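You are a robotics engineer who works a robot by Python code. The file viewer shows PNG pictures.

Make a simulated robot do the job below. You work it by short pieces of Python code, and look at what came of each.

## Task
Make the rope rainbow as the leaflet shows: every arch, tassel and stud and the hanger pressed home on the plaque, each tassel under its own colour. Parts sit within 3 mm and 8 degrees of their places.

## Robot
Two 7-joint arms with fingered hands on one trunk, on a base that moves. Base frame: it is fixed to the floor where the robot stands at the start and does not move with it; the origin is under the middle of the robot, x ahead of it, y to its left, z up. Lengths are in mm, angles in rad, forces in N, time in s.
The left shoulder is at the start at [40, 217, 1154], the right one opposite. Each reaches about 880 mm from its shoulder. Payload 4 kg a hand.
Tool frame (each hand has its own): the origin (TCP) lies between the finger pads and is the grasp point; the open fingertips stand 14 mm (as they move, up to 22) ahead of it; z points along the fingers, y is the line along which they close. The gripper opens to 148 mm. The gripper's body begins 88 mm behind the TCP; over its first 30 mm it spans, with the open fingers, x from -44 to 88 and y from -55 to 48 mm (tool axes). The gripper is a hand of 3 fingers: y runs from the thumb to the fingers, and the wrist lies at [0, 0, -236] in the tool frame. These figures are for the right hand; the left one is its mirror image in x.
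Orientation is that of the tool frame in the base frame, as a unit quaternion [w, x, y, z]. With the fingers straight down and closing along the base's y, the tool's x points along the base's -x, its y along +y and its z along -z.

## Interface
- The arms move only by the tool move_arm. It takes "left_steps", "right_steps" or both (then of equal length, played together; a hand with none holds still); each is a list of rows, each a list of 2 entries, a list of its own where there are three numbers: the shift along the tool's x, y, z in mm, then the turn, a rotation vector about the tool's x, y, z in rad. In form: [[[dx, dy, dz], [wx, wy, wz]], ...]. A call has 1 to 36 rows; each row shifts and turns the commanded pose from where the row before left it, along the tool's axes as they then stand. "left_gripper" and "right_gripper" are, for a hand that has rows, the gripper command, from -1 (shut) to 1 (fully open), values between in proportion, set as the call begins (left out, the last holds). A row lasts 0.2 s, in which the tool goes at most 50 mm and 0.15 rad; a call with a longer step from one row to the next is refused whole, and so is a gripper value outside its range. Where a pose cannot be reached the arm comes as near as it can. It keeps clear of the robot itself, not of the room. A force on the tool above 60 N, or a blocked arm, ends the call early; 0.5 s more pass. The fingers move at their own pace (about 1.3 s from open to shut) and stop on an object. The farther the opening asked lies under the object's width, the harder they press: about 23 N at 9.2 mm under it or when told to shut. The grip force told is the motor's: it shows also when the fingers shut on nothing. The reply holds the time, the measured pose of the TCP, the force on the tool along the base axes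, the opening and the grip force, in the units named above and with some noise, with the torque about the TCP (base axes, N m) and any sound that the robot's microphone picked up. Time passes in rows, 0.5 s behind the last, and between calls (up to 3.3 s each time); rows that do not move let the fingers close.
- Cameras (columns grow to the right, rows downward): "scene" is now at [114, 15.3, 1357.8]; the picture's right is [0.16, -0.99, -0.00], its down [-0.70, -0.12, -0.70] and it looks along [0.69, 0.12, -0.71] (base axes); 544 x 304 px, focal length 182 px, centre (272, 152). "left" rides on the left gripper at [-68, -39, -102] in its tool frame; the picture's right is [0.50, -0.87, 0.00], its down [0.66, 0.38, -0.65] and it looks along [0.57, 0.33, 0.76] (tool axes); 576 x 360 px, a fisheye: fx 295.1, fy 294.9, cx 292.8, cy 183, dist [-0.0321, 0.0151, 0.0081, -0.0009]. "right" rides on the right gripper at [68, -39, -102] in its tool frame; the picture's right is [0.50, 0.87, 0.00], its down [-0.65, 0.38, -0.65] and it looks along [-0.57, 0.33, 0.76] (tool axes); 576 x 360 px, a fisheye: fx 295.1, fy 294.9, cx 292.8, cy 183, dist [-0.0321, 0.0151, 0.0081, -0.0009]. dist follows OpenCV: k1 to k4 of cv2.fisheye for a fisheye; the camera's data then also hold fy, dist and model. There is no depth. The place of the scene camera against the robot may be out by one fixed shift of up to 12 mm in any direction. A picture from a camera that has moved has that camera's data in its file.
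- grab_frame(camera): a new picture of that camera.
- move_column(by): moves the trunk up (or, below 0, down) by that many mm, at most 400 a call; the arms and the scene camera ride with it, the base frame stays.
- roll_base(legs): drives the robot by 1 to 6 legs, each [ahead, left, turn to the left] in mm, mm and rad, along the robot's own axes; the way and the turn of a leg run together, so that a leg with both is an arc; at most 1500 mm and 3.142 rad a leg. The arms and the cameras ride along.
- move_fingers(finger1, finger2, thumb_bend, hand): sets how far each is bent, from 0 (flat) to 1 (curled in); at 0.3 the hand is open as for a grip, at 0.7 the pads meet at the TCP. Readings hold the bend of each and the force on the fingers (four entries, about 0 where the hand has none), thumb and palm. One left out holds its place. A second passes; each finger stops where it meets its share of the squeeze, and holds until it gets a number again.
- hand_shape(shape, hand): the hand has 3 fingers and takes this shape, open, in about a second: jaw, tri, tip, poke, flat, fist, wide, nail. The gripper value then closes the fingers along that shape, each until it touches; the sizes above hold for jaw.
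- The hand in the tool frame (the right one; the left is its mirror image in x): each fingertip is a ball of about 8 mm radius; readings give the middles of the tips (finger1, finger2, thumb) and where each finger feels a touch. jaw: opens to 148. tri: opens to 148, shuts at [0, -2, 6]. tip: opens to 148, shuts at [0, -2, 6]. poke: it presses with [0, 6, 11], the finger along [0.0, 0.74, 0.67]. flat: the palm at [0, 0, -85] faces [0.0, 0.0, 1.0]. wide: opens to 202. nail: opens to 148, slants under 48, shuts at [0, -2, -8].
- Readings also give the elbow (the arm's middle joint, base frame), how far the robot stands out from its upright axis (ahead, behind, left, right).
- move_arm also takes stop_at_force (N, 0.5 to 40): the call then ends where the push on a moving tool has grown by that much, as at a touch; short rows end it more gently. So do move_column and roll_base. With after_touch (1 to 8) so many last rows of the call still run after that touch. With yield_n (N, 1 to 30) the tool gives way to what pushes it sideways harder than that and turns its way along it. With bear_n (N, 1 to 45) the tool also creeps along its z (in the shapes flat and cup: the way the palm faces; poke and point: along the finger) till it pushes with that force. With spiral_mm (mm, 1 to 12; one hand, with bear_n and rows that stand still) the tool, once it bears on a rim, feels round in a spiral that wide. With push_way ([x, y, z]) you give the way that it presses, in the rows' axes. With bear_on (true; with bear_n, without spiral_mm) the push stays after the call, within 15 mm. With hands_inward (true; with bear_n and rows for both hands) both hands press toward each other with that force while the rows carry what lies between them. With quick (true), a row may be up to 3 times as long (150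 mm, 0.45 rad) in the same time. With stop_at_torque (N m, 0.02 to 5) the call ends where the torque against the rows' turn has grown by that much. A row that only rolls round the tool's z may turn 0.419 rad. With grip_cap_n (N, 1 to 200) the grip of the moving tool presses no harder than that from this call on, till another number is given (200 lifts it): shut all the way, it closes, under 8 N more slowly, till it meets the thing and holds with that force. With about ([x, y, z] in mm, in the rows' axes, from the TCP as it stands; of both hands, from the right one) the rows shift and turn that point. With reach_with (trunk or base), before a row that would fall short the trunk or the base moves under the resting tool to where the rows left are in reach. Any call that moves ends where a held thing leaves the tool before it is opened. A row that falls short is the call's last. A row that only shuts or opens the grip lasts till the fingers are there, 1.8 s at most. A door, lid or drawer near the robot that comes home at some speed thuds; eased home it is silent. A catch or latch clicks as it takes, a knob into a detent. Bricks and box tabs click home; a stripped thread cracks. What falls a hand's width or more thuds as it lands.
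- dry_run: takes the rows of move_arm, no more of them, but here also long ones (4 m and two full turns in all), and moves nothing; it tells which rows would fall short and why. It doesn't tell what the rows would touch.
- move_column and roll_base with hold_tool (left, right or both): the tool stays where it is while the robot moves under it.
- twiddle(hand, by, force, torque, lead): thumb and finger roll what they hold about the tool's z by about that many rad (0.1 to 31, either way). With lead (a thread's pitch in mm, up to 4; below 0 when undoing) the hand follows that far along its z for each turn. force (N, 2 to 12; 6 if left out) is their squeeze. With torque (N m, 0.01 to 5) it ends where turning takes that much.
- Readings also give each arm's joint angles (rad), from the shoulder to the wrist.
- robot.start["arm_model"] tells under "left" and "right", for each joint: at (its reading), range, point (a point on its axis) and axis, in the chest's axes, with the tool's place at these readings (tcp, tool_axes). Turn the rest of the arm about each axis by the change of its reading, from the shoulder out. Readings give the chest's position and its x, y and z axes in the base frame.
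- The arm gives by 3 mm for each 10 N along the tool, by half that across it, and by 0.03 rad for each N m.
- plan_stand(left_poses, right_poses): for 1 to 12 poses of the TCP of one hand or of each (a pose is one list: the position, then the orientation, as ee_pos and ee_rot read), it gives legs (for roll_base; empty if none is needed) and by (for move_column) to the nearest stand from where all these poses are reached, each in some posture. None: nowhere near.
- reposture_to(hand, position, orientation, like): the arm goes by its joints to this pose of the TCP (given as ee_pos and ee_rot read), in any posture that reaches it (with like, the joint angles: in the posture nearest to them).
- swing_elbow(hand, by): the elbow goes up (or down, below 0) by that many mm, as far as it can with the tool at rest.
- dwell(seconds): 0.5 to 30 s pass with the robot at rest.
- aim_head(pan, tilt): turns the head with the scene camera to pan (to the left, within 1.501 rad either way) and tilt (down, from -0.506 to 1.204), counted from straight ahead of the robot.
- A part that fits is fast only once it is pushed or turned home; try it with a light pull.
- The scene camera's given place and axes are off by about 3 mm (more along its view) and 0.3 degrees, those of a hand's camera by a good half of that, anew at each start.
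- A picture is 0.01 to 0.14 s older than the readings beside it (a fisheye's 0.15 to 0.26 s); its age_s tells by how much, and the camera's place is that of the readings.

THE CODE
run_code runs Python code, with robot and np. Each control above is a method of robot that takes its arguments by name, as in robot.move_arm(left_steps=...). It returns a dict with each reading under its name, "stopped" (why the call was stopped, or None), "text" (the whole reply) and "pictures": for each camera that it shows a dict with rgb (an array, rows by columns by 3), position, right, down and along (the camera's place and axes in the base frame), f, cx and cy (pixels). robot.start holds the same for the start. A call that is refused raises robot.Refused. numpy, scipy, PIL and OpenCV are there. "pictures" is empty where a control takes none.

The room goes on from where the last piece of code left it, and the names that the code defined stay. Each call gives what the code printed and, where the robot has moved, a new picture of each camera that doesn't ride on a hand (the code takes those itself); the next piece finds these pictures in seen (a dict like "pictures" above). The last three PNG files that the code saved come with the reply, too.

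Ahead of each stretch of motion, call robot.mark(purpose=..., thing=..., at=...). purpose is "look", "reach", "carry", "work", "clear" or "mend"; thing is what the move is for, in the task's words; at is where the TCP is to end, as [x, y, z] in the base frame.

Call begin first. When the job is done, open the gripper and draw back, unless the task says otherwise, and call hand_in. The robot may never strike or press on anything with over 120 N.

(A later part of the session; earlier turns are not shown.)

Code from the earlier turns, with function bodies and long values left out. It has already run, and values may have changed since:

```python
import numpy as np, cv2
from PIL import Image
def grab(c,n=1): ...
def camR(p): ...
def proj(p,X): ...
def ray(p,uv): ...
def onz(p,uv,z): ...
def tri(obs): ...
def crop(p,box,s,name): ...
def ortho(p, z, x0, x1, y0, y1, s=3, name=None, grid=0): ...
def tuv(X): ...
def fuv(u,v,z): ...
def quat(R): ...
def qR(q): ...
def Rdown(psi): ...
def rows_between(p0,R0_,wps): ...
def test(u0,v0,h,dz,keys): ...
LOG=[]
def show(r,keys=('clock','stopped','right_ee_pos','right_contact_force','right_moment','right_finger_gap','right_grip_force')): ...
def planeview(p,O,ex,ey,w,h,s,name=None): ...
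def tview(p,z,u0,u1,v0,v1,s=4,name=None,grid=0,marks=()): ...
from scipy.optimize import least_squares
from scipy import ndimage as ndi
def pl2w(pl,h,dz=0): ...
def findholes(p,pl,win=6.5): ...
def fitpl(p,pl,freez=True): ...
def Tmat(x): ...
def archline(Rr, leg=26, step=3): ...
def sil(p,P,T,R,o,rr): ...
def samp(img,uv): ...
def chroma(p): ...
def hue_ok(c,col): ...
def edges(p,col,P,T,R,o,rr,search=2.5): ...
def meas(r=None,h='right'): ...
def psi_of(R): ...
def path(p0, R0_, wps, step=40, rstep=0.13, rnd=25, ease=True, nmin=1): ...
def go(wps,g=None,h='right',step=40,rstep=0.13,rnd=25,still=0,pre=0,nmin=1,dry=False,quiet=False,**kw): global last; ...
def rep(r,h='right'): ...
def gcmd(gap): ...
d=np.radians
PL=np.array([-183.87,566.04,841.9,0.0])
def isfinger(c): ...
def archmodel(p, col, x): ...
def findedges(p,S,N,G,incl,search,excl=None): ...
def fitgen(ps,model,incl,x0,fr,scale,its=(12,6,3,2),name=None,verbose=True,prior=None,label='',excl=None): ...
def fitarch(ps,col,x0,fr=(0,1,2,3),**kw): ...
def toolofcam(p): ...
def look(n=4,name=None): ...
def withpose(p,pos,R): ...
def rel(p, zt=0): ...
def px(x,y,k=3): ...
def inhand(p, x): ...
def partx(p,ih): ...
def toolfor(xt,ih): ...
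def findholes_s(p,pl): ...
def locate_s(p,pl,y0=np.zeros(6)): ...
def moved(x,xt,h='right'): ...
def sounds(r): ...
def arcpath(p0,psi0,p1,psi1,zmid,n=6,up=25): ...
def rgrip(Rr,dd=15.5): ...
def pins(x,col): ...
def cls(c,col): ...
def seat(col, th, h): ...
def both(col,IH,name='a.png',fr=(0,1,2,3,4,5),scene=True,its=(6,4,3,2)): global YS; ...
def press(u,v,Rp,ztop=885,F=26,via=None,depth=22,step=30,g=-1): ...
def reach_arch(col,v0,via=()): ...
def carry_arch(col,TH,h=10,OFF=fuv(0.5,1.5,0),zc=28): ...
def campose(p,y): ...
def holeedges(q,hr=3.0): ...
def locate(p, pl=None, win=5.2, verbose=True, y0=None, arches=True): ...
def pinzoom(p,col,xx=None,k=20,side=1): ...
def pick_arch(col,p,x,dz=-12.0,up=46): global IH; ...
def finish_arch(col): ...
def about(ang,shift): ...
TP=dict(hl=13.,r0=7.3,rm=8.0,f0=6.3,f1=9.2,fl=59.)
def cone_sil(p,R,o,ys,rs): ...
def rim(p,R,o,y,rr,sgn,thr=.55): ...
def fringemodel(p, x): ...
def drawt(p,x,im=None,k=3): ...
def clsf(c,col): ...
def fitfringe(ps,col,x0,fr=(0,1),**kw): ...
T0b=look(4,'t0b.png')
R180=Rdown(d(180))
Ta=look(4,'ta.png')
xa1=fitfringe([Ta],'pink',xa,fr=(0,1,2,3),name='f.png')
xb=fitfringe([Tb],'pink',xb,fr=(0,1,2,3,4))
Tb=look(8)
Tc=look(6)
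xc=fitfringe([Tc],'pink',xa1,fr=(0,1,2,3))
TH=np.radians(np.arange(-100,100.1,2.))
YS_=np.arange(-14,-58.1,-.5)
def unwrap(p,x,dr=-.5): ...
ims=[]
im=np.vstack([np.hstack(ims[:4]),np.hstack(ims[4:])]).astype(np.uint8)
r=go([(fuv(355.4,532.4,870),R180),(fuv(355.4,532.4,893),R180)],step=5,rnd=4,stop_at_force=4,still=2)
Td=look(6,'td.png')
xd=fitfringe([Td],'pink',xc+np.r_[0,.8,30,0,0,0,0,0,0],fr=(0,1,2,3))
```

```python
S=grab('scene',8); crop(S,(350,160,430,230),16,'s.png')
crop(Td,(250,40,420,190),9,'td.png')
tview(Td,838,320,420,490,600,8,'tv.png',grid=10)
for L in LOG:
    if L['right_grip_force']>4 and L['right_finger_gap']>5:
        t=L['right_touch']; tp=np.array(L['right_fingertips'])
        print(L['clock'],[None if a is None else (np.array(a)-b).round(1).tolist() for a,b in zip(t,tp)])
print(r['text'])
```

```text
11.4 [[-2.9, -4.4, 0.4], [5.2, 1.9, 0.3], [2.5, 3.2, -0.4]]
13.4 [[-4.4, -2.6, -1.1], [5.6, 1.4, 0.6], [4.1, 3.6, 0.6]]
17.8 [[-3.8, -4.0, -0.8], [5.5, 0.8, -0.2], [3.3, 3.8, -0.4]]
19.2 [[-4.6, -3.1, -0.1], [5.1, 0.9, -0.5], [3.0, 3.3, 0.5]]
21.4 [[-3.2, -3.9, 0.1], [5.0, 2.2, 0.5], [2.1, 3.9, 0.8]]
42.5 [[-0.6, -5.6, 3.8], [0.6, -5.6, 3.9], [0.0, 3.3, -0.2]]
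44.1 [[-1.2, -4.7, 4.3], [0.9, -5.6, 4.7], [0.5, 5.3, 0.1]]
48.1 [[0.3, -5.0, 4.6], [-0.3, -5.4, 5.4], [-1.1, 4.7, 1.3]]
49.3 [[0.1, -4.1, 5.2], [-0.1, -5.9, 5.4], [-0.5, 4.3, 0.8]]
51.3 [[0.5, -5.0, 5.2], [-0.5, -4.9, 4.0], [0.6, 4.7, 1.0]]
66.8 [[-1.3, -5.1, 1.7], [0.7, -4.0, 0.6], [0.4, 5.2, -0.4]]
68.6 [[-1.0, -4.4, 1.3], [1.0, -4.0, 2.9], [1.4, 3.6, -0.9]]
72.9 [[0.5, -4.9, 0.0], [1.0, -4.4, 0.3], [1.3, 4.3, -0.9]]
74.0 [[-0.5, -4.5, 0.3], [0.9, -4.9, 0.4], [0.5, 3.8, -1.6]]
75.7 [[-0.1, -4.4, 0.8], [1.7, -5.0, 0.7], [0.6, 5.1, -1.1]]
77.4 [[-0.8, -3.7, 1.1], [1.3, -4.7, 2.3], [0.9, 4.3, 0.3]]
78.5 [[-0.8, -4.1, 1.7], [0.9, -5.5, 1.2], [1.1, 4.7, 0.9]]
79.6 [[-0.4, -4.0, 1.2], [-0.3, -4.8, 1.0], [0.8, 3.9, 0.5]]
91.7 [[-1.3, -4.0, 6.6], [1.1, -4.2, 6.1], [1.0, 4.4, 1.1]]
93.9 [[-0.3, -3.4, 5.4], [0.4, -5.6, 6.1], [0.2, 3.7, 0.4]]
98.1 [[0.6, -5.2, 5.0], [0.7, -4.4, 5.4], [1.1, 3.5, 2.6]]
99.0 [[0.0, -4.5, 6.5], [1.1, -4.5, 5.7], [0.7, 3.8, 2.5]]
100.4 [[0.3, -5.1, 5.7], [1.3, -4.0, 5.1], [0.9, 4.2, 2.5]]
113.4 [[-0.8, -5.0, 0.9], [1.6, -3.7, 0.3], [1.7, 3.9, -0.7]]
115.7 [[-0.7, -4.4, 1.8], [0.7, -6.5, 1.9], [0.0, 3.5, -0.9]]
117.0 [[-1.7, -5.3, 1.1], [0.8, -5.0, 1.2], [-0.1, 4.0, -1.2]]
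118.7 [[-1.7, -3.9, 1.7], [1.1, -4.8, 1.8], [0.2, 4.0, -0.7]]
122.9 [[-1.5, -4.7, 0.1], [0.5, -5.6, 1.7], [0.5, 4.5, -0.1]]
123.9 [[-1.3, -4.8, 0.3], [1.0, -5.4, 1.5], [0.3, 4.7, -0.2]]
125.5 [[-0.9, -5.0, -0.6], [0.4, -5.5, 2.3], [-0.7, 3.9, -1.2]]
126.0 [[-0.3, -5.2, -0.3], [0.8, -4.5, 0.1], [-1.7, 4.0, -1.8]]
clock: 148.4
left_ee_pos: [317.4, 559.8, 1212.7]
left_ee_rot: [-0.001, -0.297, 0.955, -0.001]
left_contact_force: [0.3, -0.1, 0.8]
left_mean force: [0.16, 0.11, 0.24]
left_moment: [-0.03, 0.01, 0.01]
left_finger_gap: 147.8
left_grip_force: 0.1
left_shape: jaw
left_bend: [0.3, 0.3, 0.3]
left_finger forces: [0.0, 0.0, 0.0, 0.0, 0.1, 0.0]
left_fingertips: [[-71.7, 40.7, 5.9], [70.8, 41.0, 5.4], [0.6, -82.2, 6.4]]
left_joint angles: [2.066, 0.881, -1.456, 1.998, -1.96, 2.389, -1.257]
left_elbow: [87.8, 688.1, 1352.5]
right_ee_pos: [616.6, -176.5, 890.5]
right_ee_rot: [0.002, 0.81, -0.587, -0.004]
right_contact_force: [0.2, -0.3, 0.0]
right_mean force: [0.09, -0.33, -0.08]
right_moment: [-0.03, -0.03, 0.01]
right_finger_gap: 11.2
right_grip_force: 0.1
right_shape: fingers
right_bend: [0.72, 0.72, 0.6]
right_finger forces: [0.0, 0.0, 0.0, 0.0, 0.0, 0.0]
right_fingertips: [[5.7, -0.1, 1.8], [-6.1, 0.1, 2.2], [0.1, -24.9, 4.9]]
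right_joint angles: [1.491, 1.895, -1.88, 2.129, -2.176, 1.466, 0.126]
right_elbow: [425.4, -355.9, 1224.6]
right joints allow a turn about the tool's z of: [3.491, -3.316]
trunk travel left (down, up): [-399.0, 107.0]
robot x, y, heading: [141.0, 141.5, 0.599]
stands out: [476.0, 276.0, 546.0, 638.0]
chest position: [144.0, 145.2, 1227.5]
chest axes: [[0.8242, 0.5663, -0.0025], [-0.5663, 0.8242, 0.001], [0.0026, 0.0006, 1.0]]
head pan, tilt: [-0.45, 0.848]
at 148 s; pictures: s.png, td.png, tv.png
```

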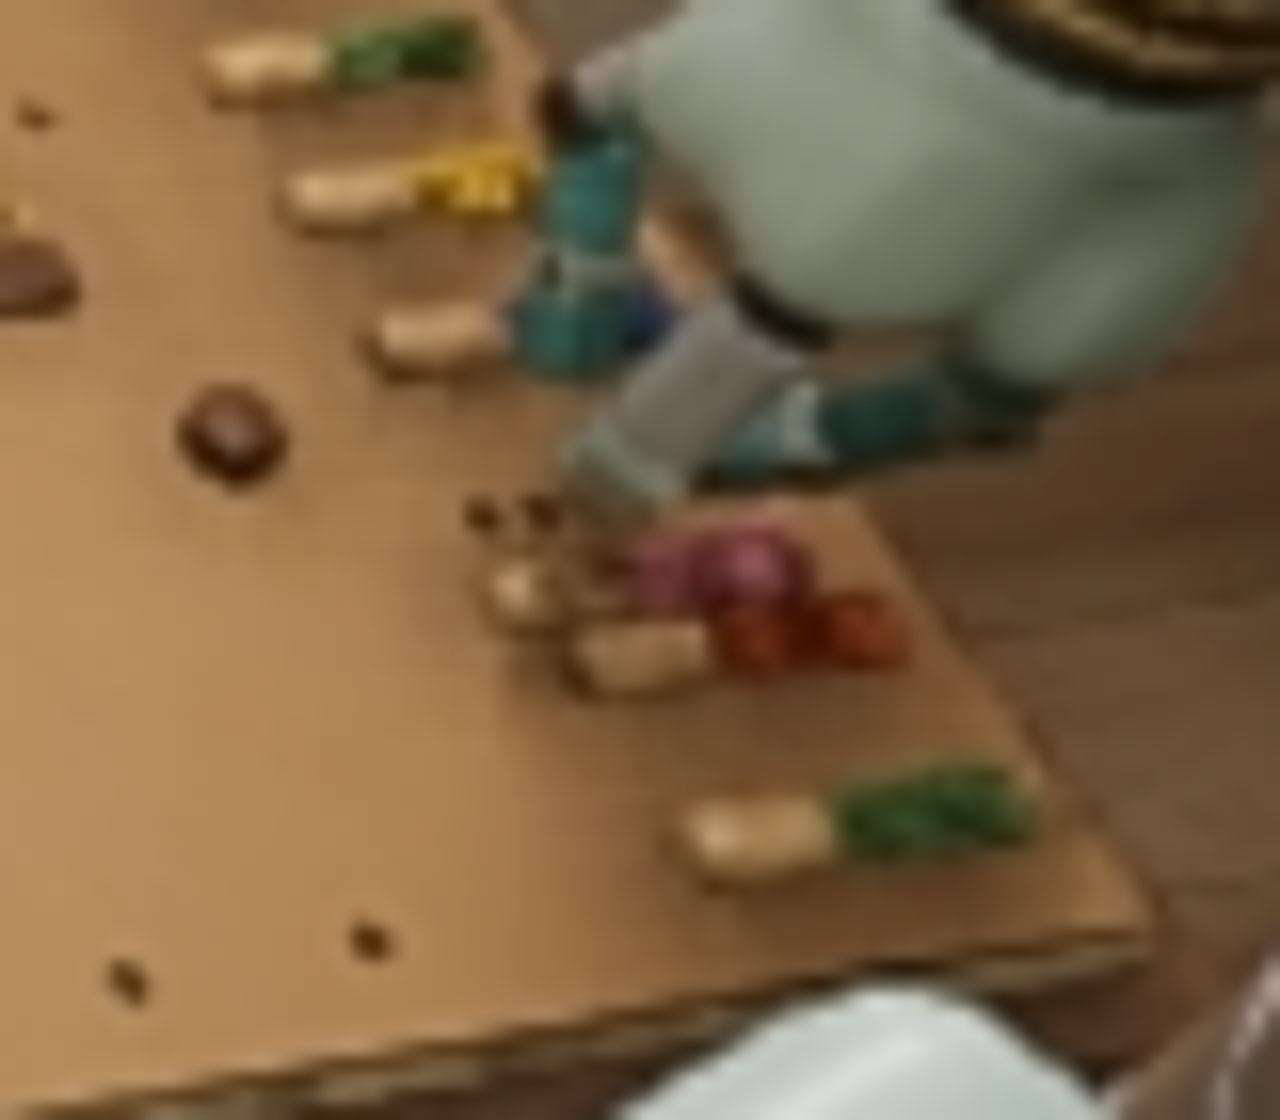

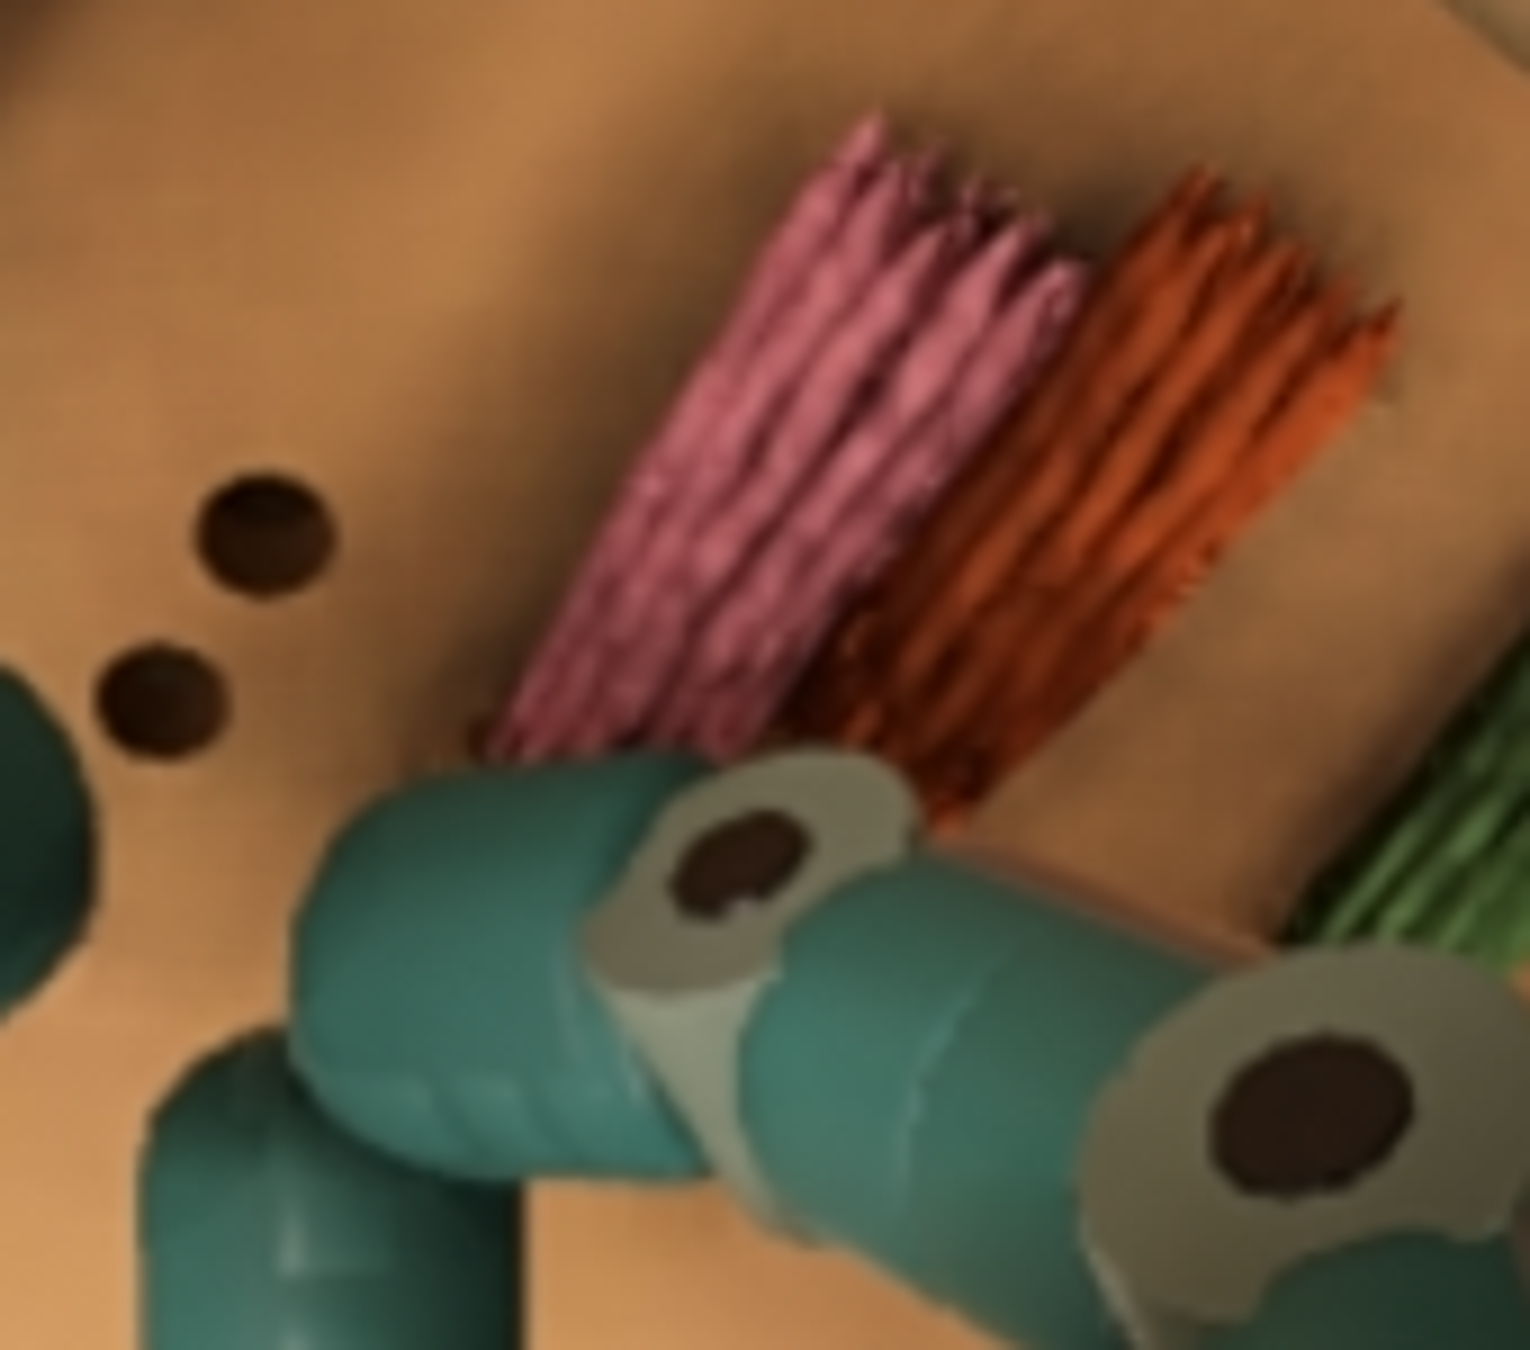

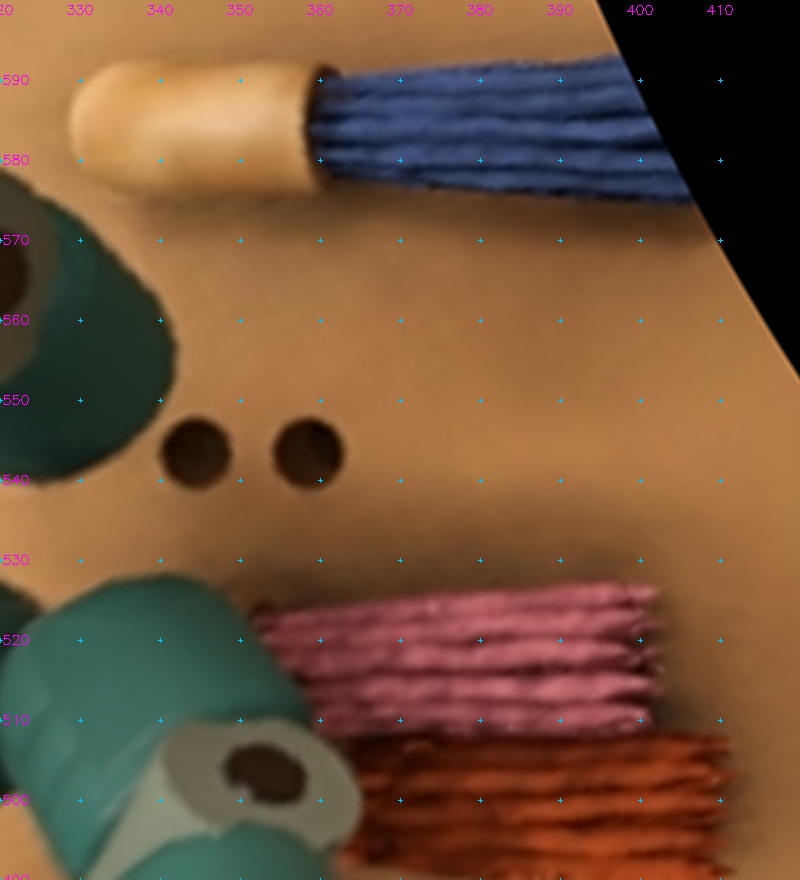

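```python
robot.mark(purpose='mend',thing='pink tassel',at=fuv(347,513,893).tolist())
r=go([(fuv(347,513,893),R180)],g=gcmd(34),step=10,still=2)
Te=look(6,'te.png')
tview(Te,846,310,420,470,570,9,'tv.png',grid=10)
```

```text
t=149.7 stop=None uvz=[346.3 512.  890.9] cmd=[347. 513. 893.] psi=180.38 zax=[-0.004 -0.008 -1.   ] F=[-0.3  0.4 -1.2] M=[-0.02 -0.02 -0.04] gap=32.9 grip=0.0 ff=[0.1, 0.0, 0.0, 0.0, 0.1, 0.0] tips=[[22.0, 12.0, 5.8], [-22.0, 11.5, 5.7], [-0.2, -24.8, 6.4]] ["right joints allow a turn about the tool's z of: [3.491, -3.316]"]
cam-tool [346.5 512.5 890.6] -meas [ 0.2  0.5 -0.3] -cmd [-0.5 -0.5 -2.4] rot-cmd [-0.0107  0.0037  0.0019]
at 150 s; pictures: scene, te.png, tv.png
```

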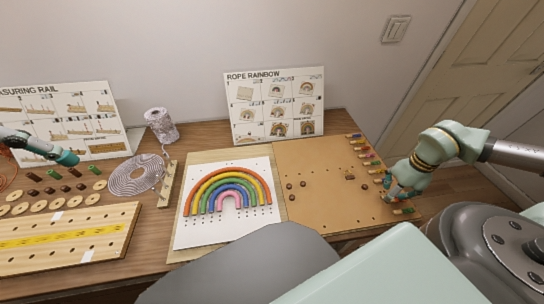

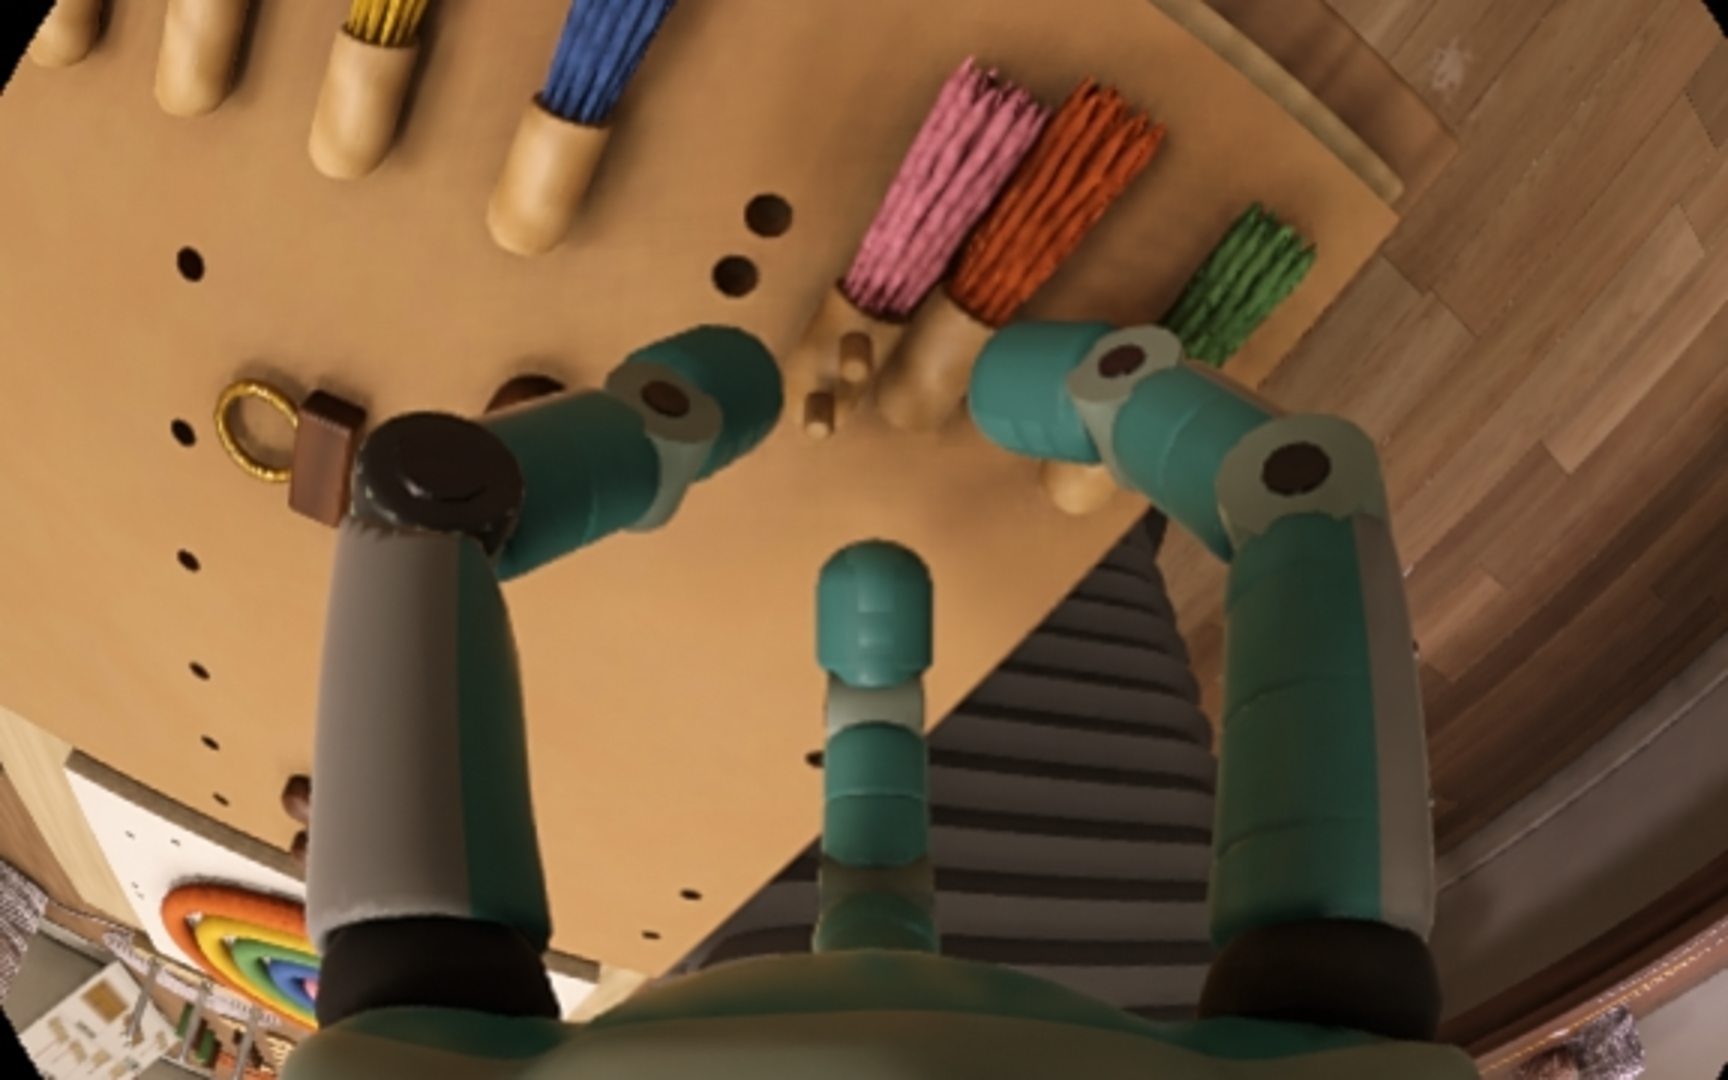

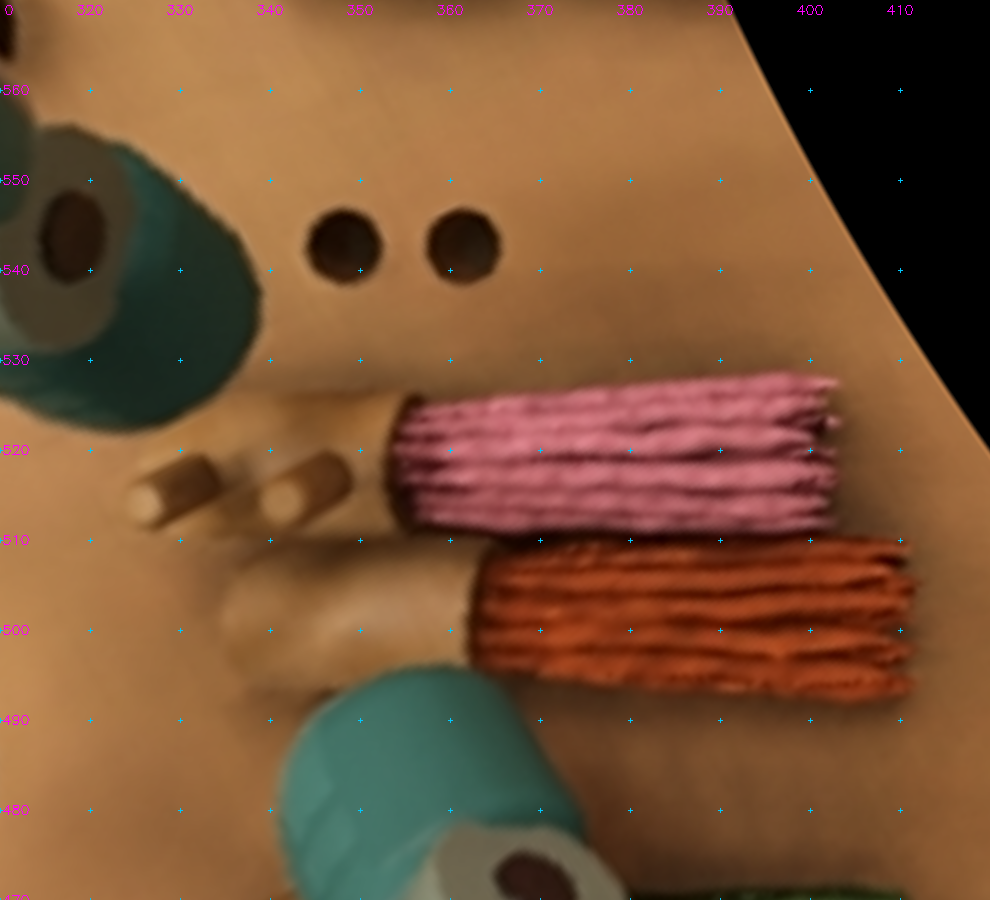

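```python
Te=look(10)
crop(Te,(250,80,340,160),18,'te.png')
ims=[]
xo=[]
for p in (T0b,Ta,Td,Te):
    # tray-hole based reference: use the green tassel as the fixed reference
    xg=fitfringe([p],'green',[352,463.5,846.5,d(90)],fr=(0,1),verbose=False)
    x=fitfringe([p],'orange',[352,503,846.5,d(90)],fr=(0,1,3),verbose=False); print('orange',x[:4].round(3),'green',xg[:2].round(2),'diff',(x[:2]-xg[:2]).round(2))
    im,c=unwrap(p,x); ims.append(np.clip(im*(c>.15)[...,None]*1.5,0,255))
xe=fitfringe([Te],'pink',[344.3,518.9,846.3,d(91.5)],fr=(0,1,3))
for p,x in ((Ta,xa1),(Tb,xb),(Tc,xc),(Te,xe)):
    im,c=unwrap(p,x); ims.append(im*(c>.15)[...,None])
im=np.vstack([np.hstack(ims[:4]),np.hstack(ims[4:])]).astype(np.uint8)
Image.fromarray(cv2.resize(im,None,fx=4.5,fy=5,interpolation=cv2.INTER_CUBIC)).save('uw.png')
```

```text
cam-tool [346.5 512.5 890.6] -meas [ 0.2  0.5 -0.3] -cmd [-0.5 -0.5 -2.4] rot-cmd [-0.0107  0.0037  0.0019]
orange [351.61  503.664 846.5     1.534] green [351.27 461.84] diff [ 0.34 41.82]
orange [353.291 503.953 846.5     1.557] green [353.56 463.68] diff [-0.27 40.28]
orange [353.382 505.636 846.5     1.518] green [353.16 463.66] diff [ 0.22 41.98]
orange [351.636 506.697 846.5     1.474] green [352.53 462.51] diff [-0.9  44.18]
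pink [343.8754, 518.063, 846.3, 1.607, 0.0, 0.0, 6.3, 8.85, 58.3] n [75] med 0.3 sd [0.103, 0.21, 0.005]
at 150 s; pictures: te.png, uw.png
```

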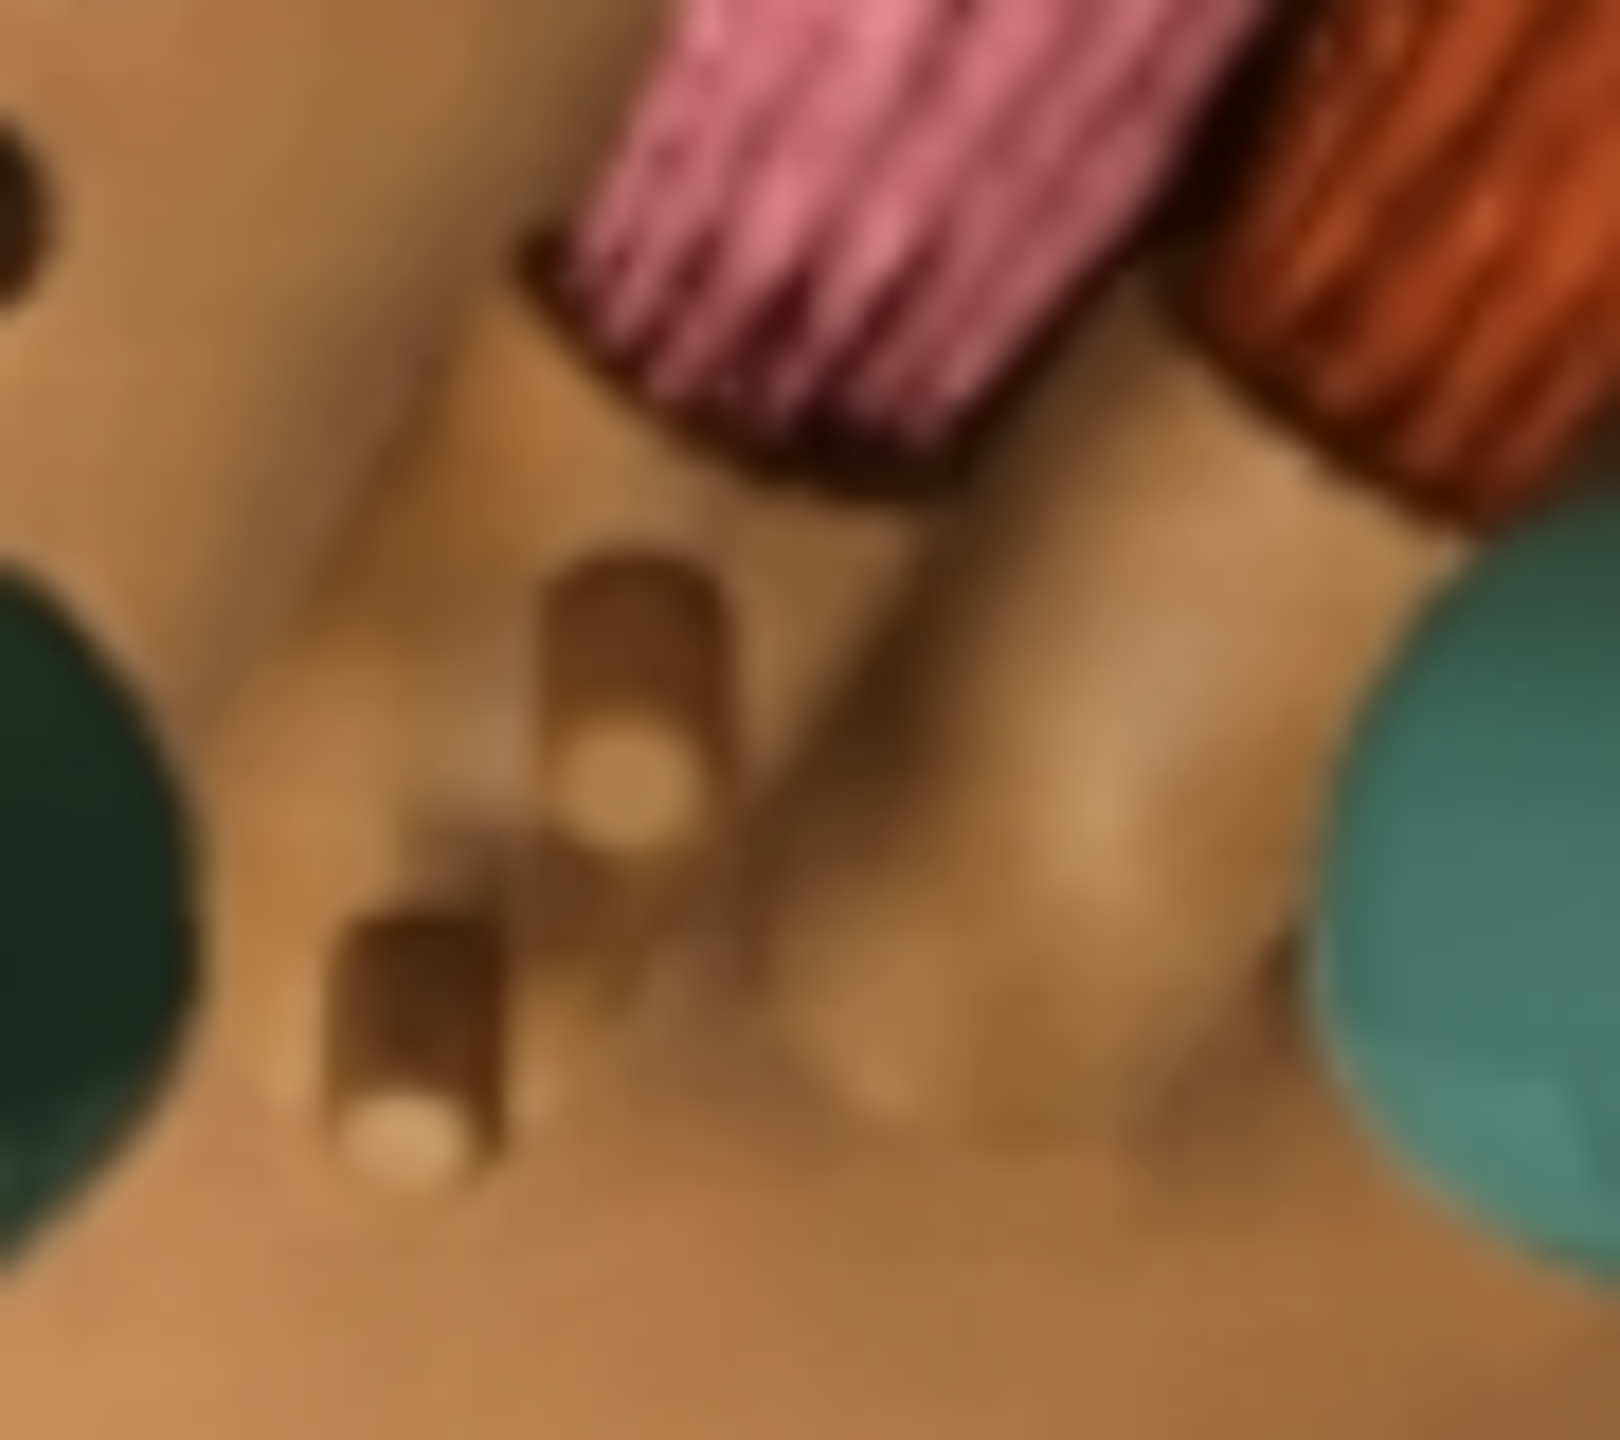

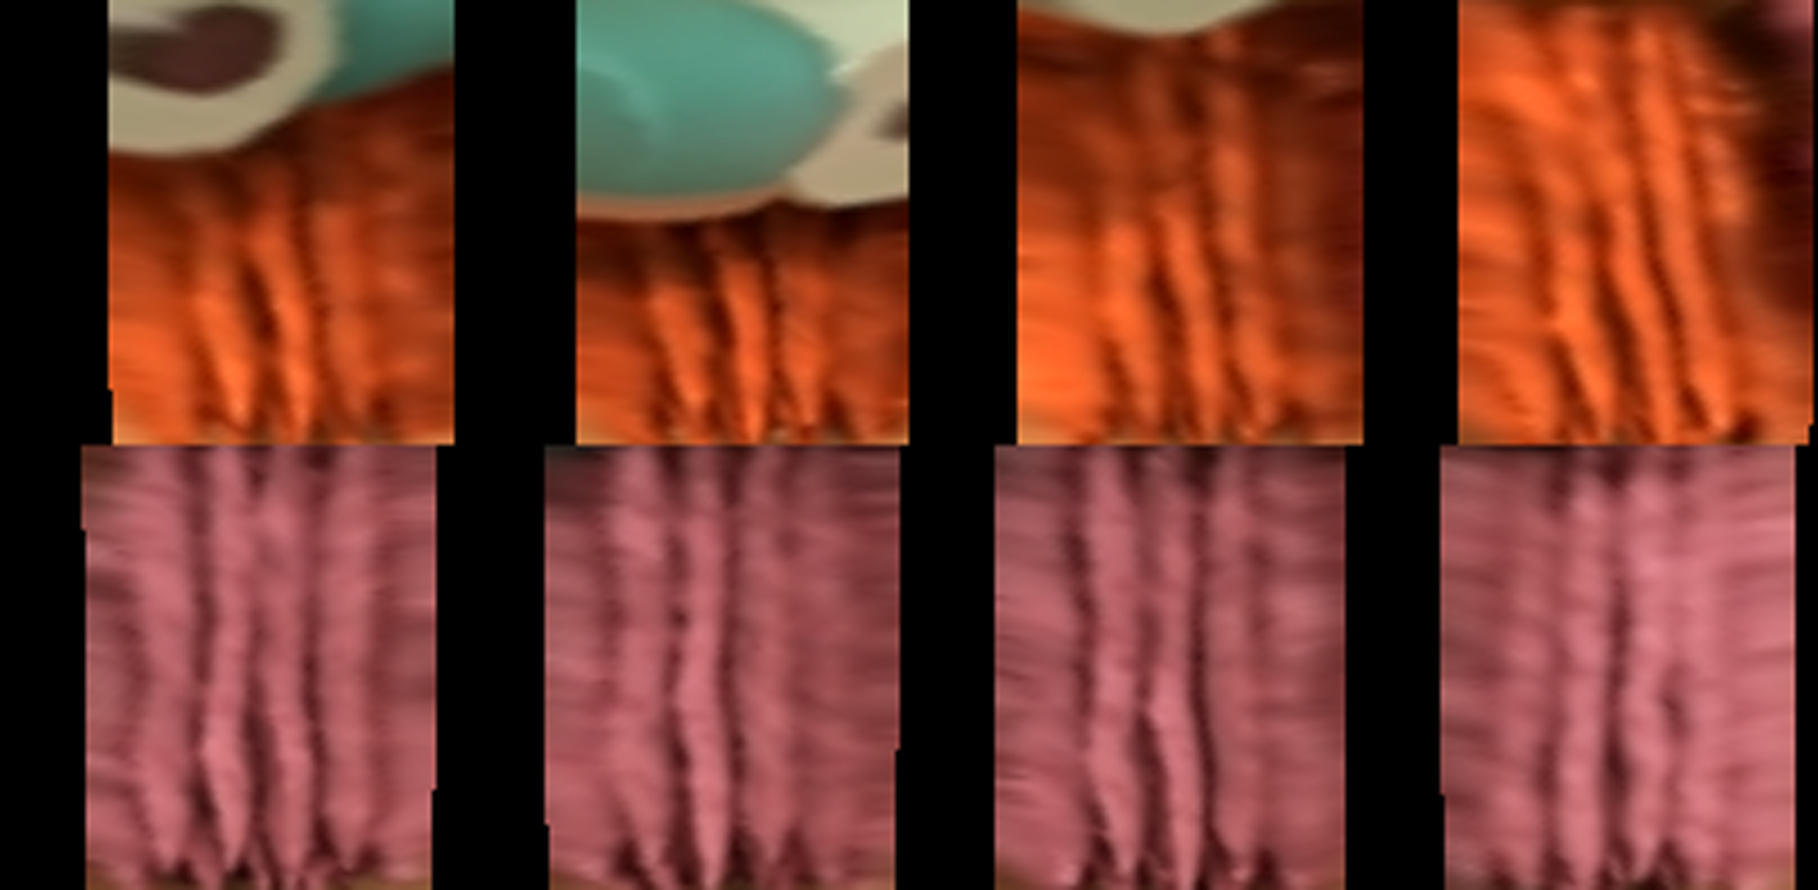

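```python
robot.mark(purpose='mend',thing='pink tassel',at=fuv(330,551,878.5).tolist())
W=[(330,517.5,885),(330,517.5,878),(330,527,878),(330,536,880.5),(330,544,880.5),(330,551,878.5)]
r=go([(fuv(*w),R180) for w in W],step=5,rnd=3,stop_at_force=6,still=2)
Tf=look(6,'tf.png')
tview(Tf,846,310,420,480,580,9,'tv.png',grid=10)
```

```text
t=153.1 stop=None uvz=[330.9 550.8 876.5] cmd=[330.  551.  878.5] psi=180.38 zax=[-0.004 -0.008 -1.   ] F=[ 1.1 -0.7 -0.5] M=[0.   0.01 0.03] gap=32.9 grip=0.1 ff=[0.0, 0.0, 0.0, 0.0, 0.1, 0.0] tips=[[22.0, 12.0, 5.8], [-22.0, 11.5, 5.7], [-0.2, -24.8, 6.4]] ["right joints allow a turn about the tool's z of: [3.316, -3.316]"]
cam-tool [330.8 551.7 876.4] -meas [-0.1  0.9 -0.1] -cmd [ 0.8  0.7 -2.1] rot-cmd [-0.0103  0.0055  0.0029]
at 153 s; pictures: scene, tf.png, tv.png
```

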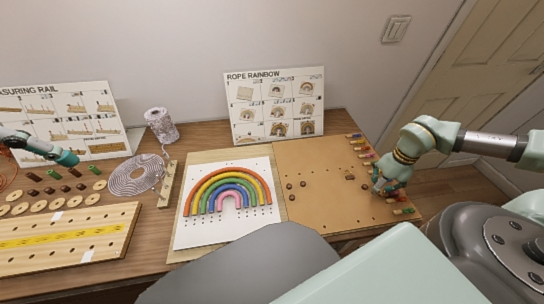

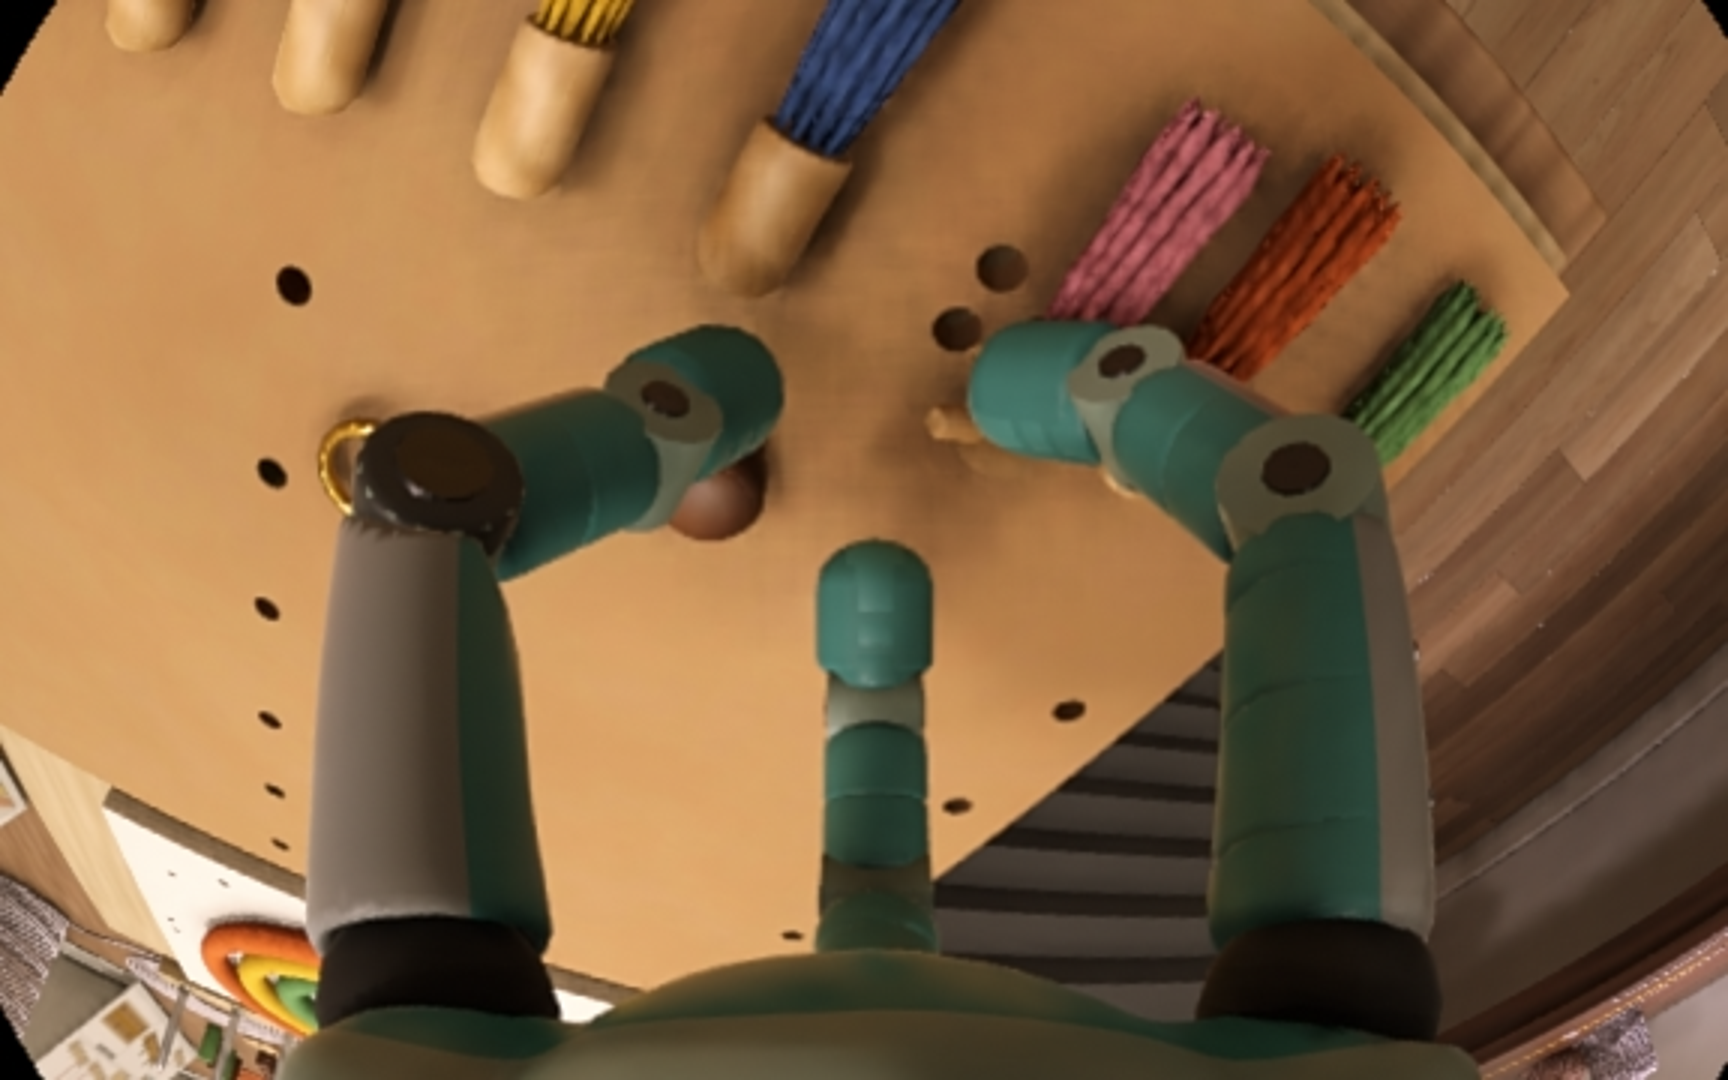

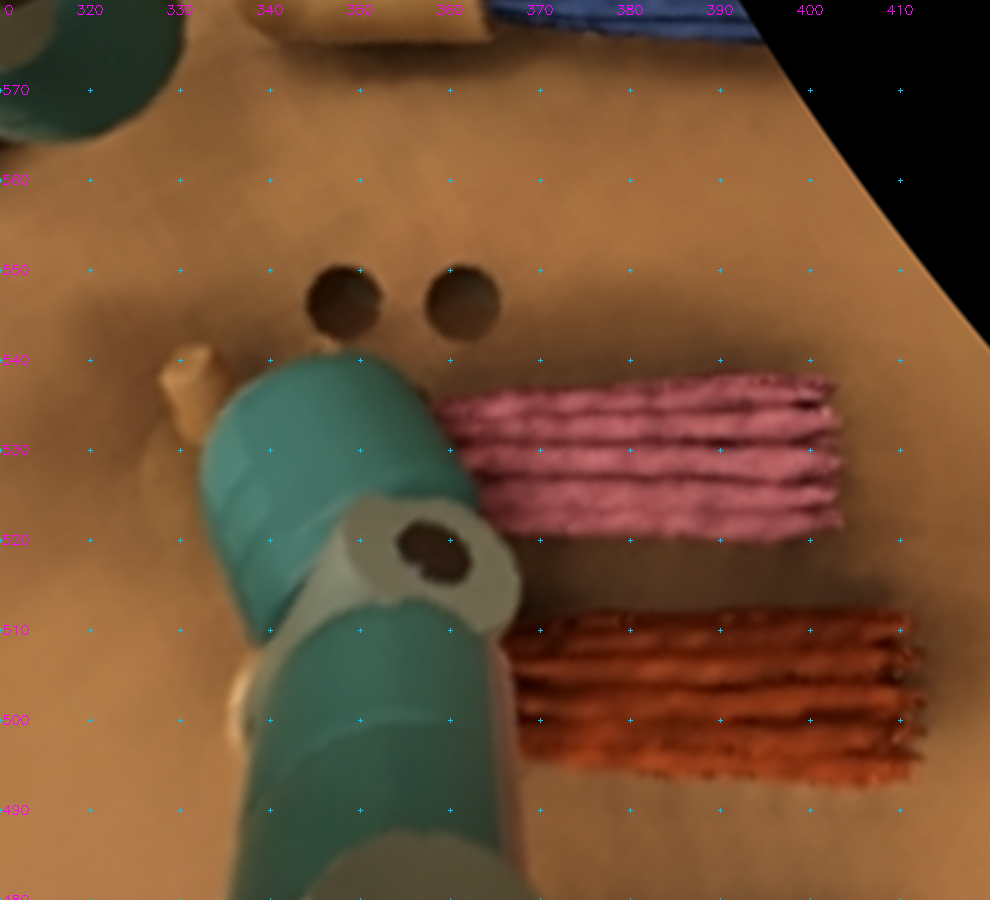

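```python
Tf=look(8)
def holefit(p,u,v,z,rad=4.3,verbose=True):
    # dark round hole on a plane: centre and radius
    s=10; im=tview(p,z,u-7,u+7,v-7,v+7,s).astype(float).mean(2); im=ndi.gaussian_filter(im,2)
    c=np.array([70.,70.])
    for it in range(3):
        pts=[]
        for a in np.arange(0,6.28,.15):
            rr=np.arange(rad*s-18,rad*s+18,.5); pr=ndi.map_coordinates(im,[c[1]+rr*np.sin(a),c[0]+rr*np.cos(a)],order=1,mode='nearest'); g=np.gradient(pr); k=g.argmax()
            pts.append(c+rr[k]*np.array([np.cos(a),np.sin(a)]))
        pts=np.array(pts); y=least_squares(lambda y:np.linalg.norm(pts-y[:2],axis=1)-y[2],[*c,rad*s],loss='cauchy').x; c=y[:2]
    return np.array([u-7+c[0]/s,v+7-c[1]/s,y[2]/s])
for nm,p in (('Td',Td),('Te',Te),('Tf',Tf)):
    h=[holefit(p,u,543.4,838) for u in (344.5,358.5)]; print(nm,np.round(h,2).tolist(),'pitch',np.linalg.norm(h[0][:2]-h[1][:2]).round(2))
xf=fitfringe([Tf],'pink',[344.3,528.5,846.3,d(91.5)],fr=(0,1,3))
k=14; x0,y0,x1,y1=295,95,365,175
im=cv2.resize(Tf['rgb'][y0:y1,x0:x1],None,fx=k,fy=k,interpolation=cv2.INTER_CUBIC); im0=im.copy()
for ro in (-75,-90,-105,-120,-135):
    R,o=Tmat(np.r_[xf[:5],d(ro)])
    for yy in (-7,7):
        uv=proj(Tf,np.array([o+R@[0,yy,-z] for z in (8,18)])); a=((uv-[x0,y0]+.5)*k).astype(int); cv2.line(im,tuple(a[0]),tuple(a[1]),(0,255,0),1); cv2.putText(im,str(ro),tuple(a[1]),0,.4,(255,255,0),1)
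Image.fromarray(np.hstack([im0,im])).save('tb.png')
```

```text
cam-tool [330.8 551.7 876.4] -meas [-0.1  0.9 -0.1] -cmd [ 0.8  0.7 -2.1] rot-cmd [-0.0103  0.0055  0.0029]
Td [[344.46, 543.35, 4.44], [358.49, 543.37, 4.41]] pitch 14.03
Te [[344.56, 542.08, 4.36], [358.5, 542.06, 4.39]] pitch 13.93
Tf [[345.08, 543.59, 4.41], [359.11, 543.48, 4.47]] pitch 14.03
pink [344.7044, 528.268, 846.3, 1.5998, 0.0, 0.0, 6.3, 8.85, 58.3] n [58] med 0.31 sd [0.169, 0.256, 0.006]
at 153 s; pictures: tb.png
```

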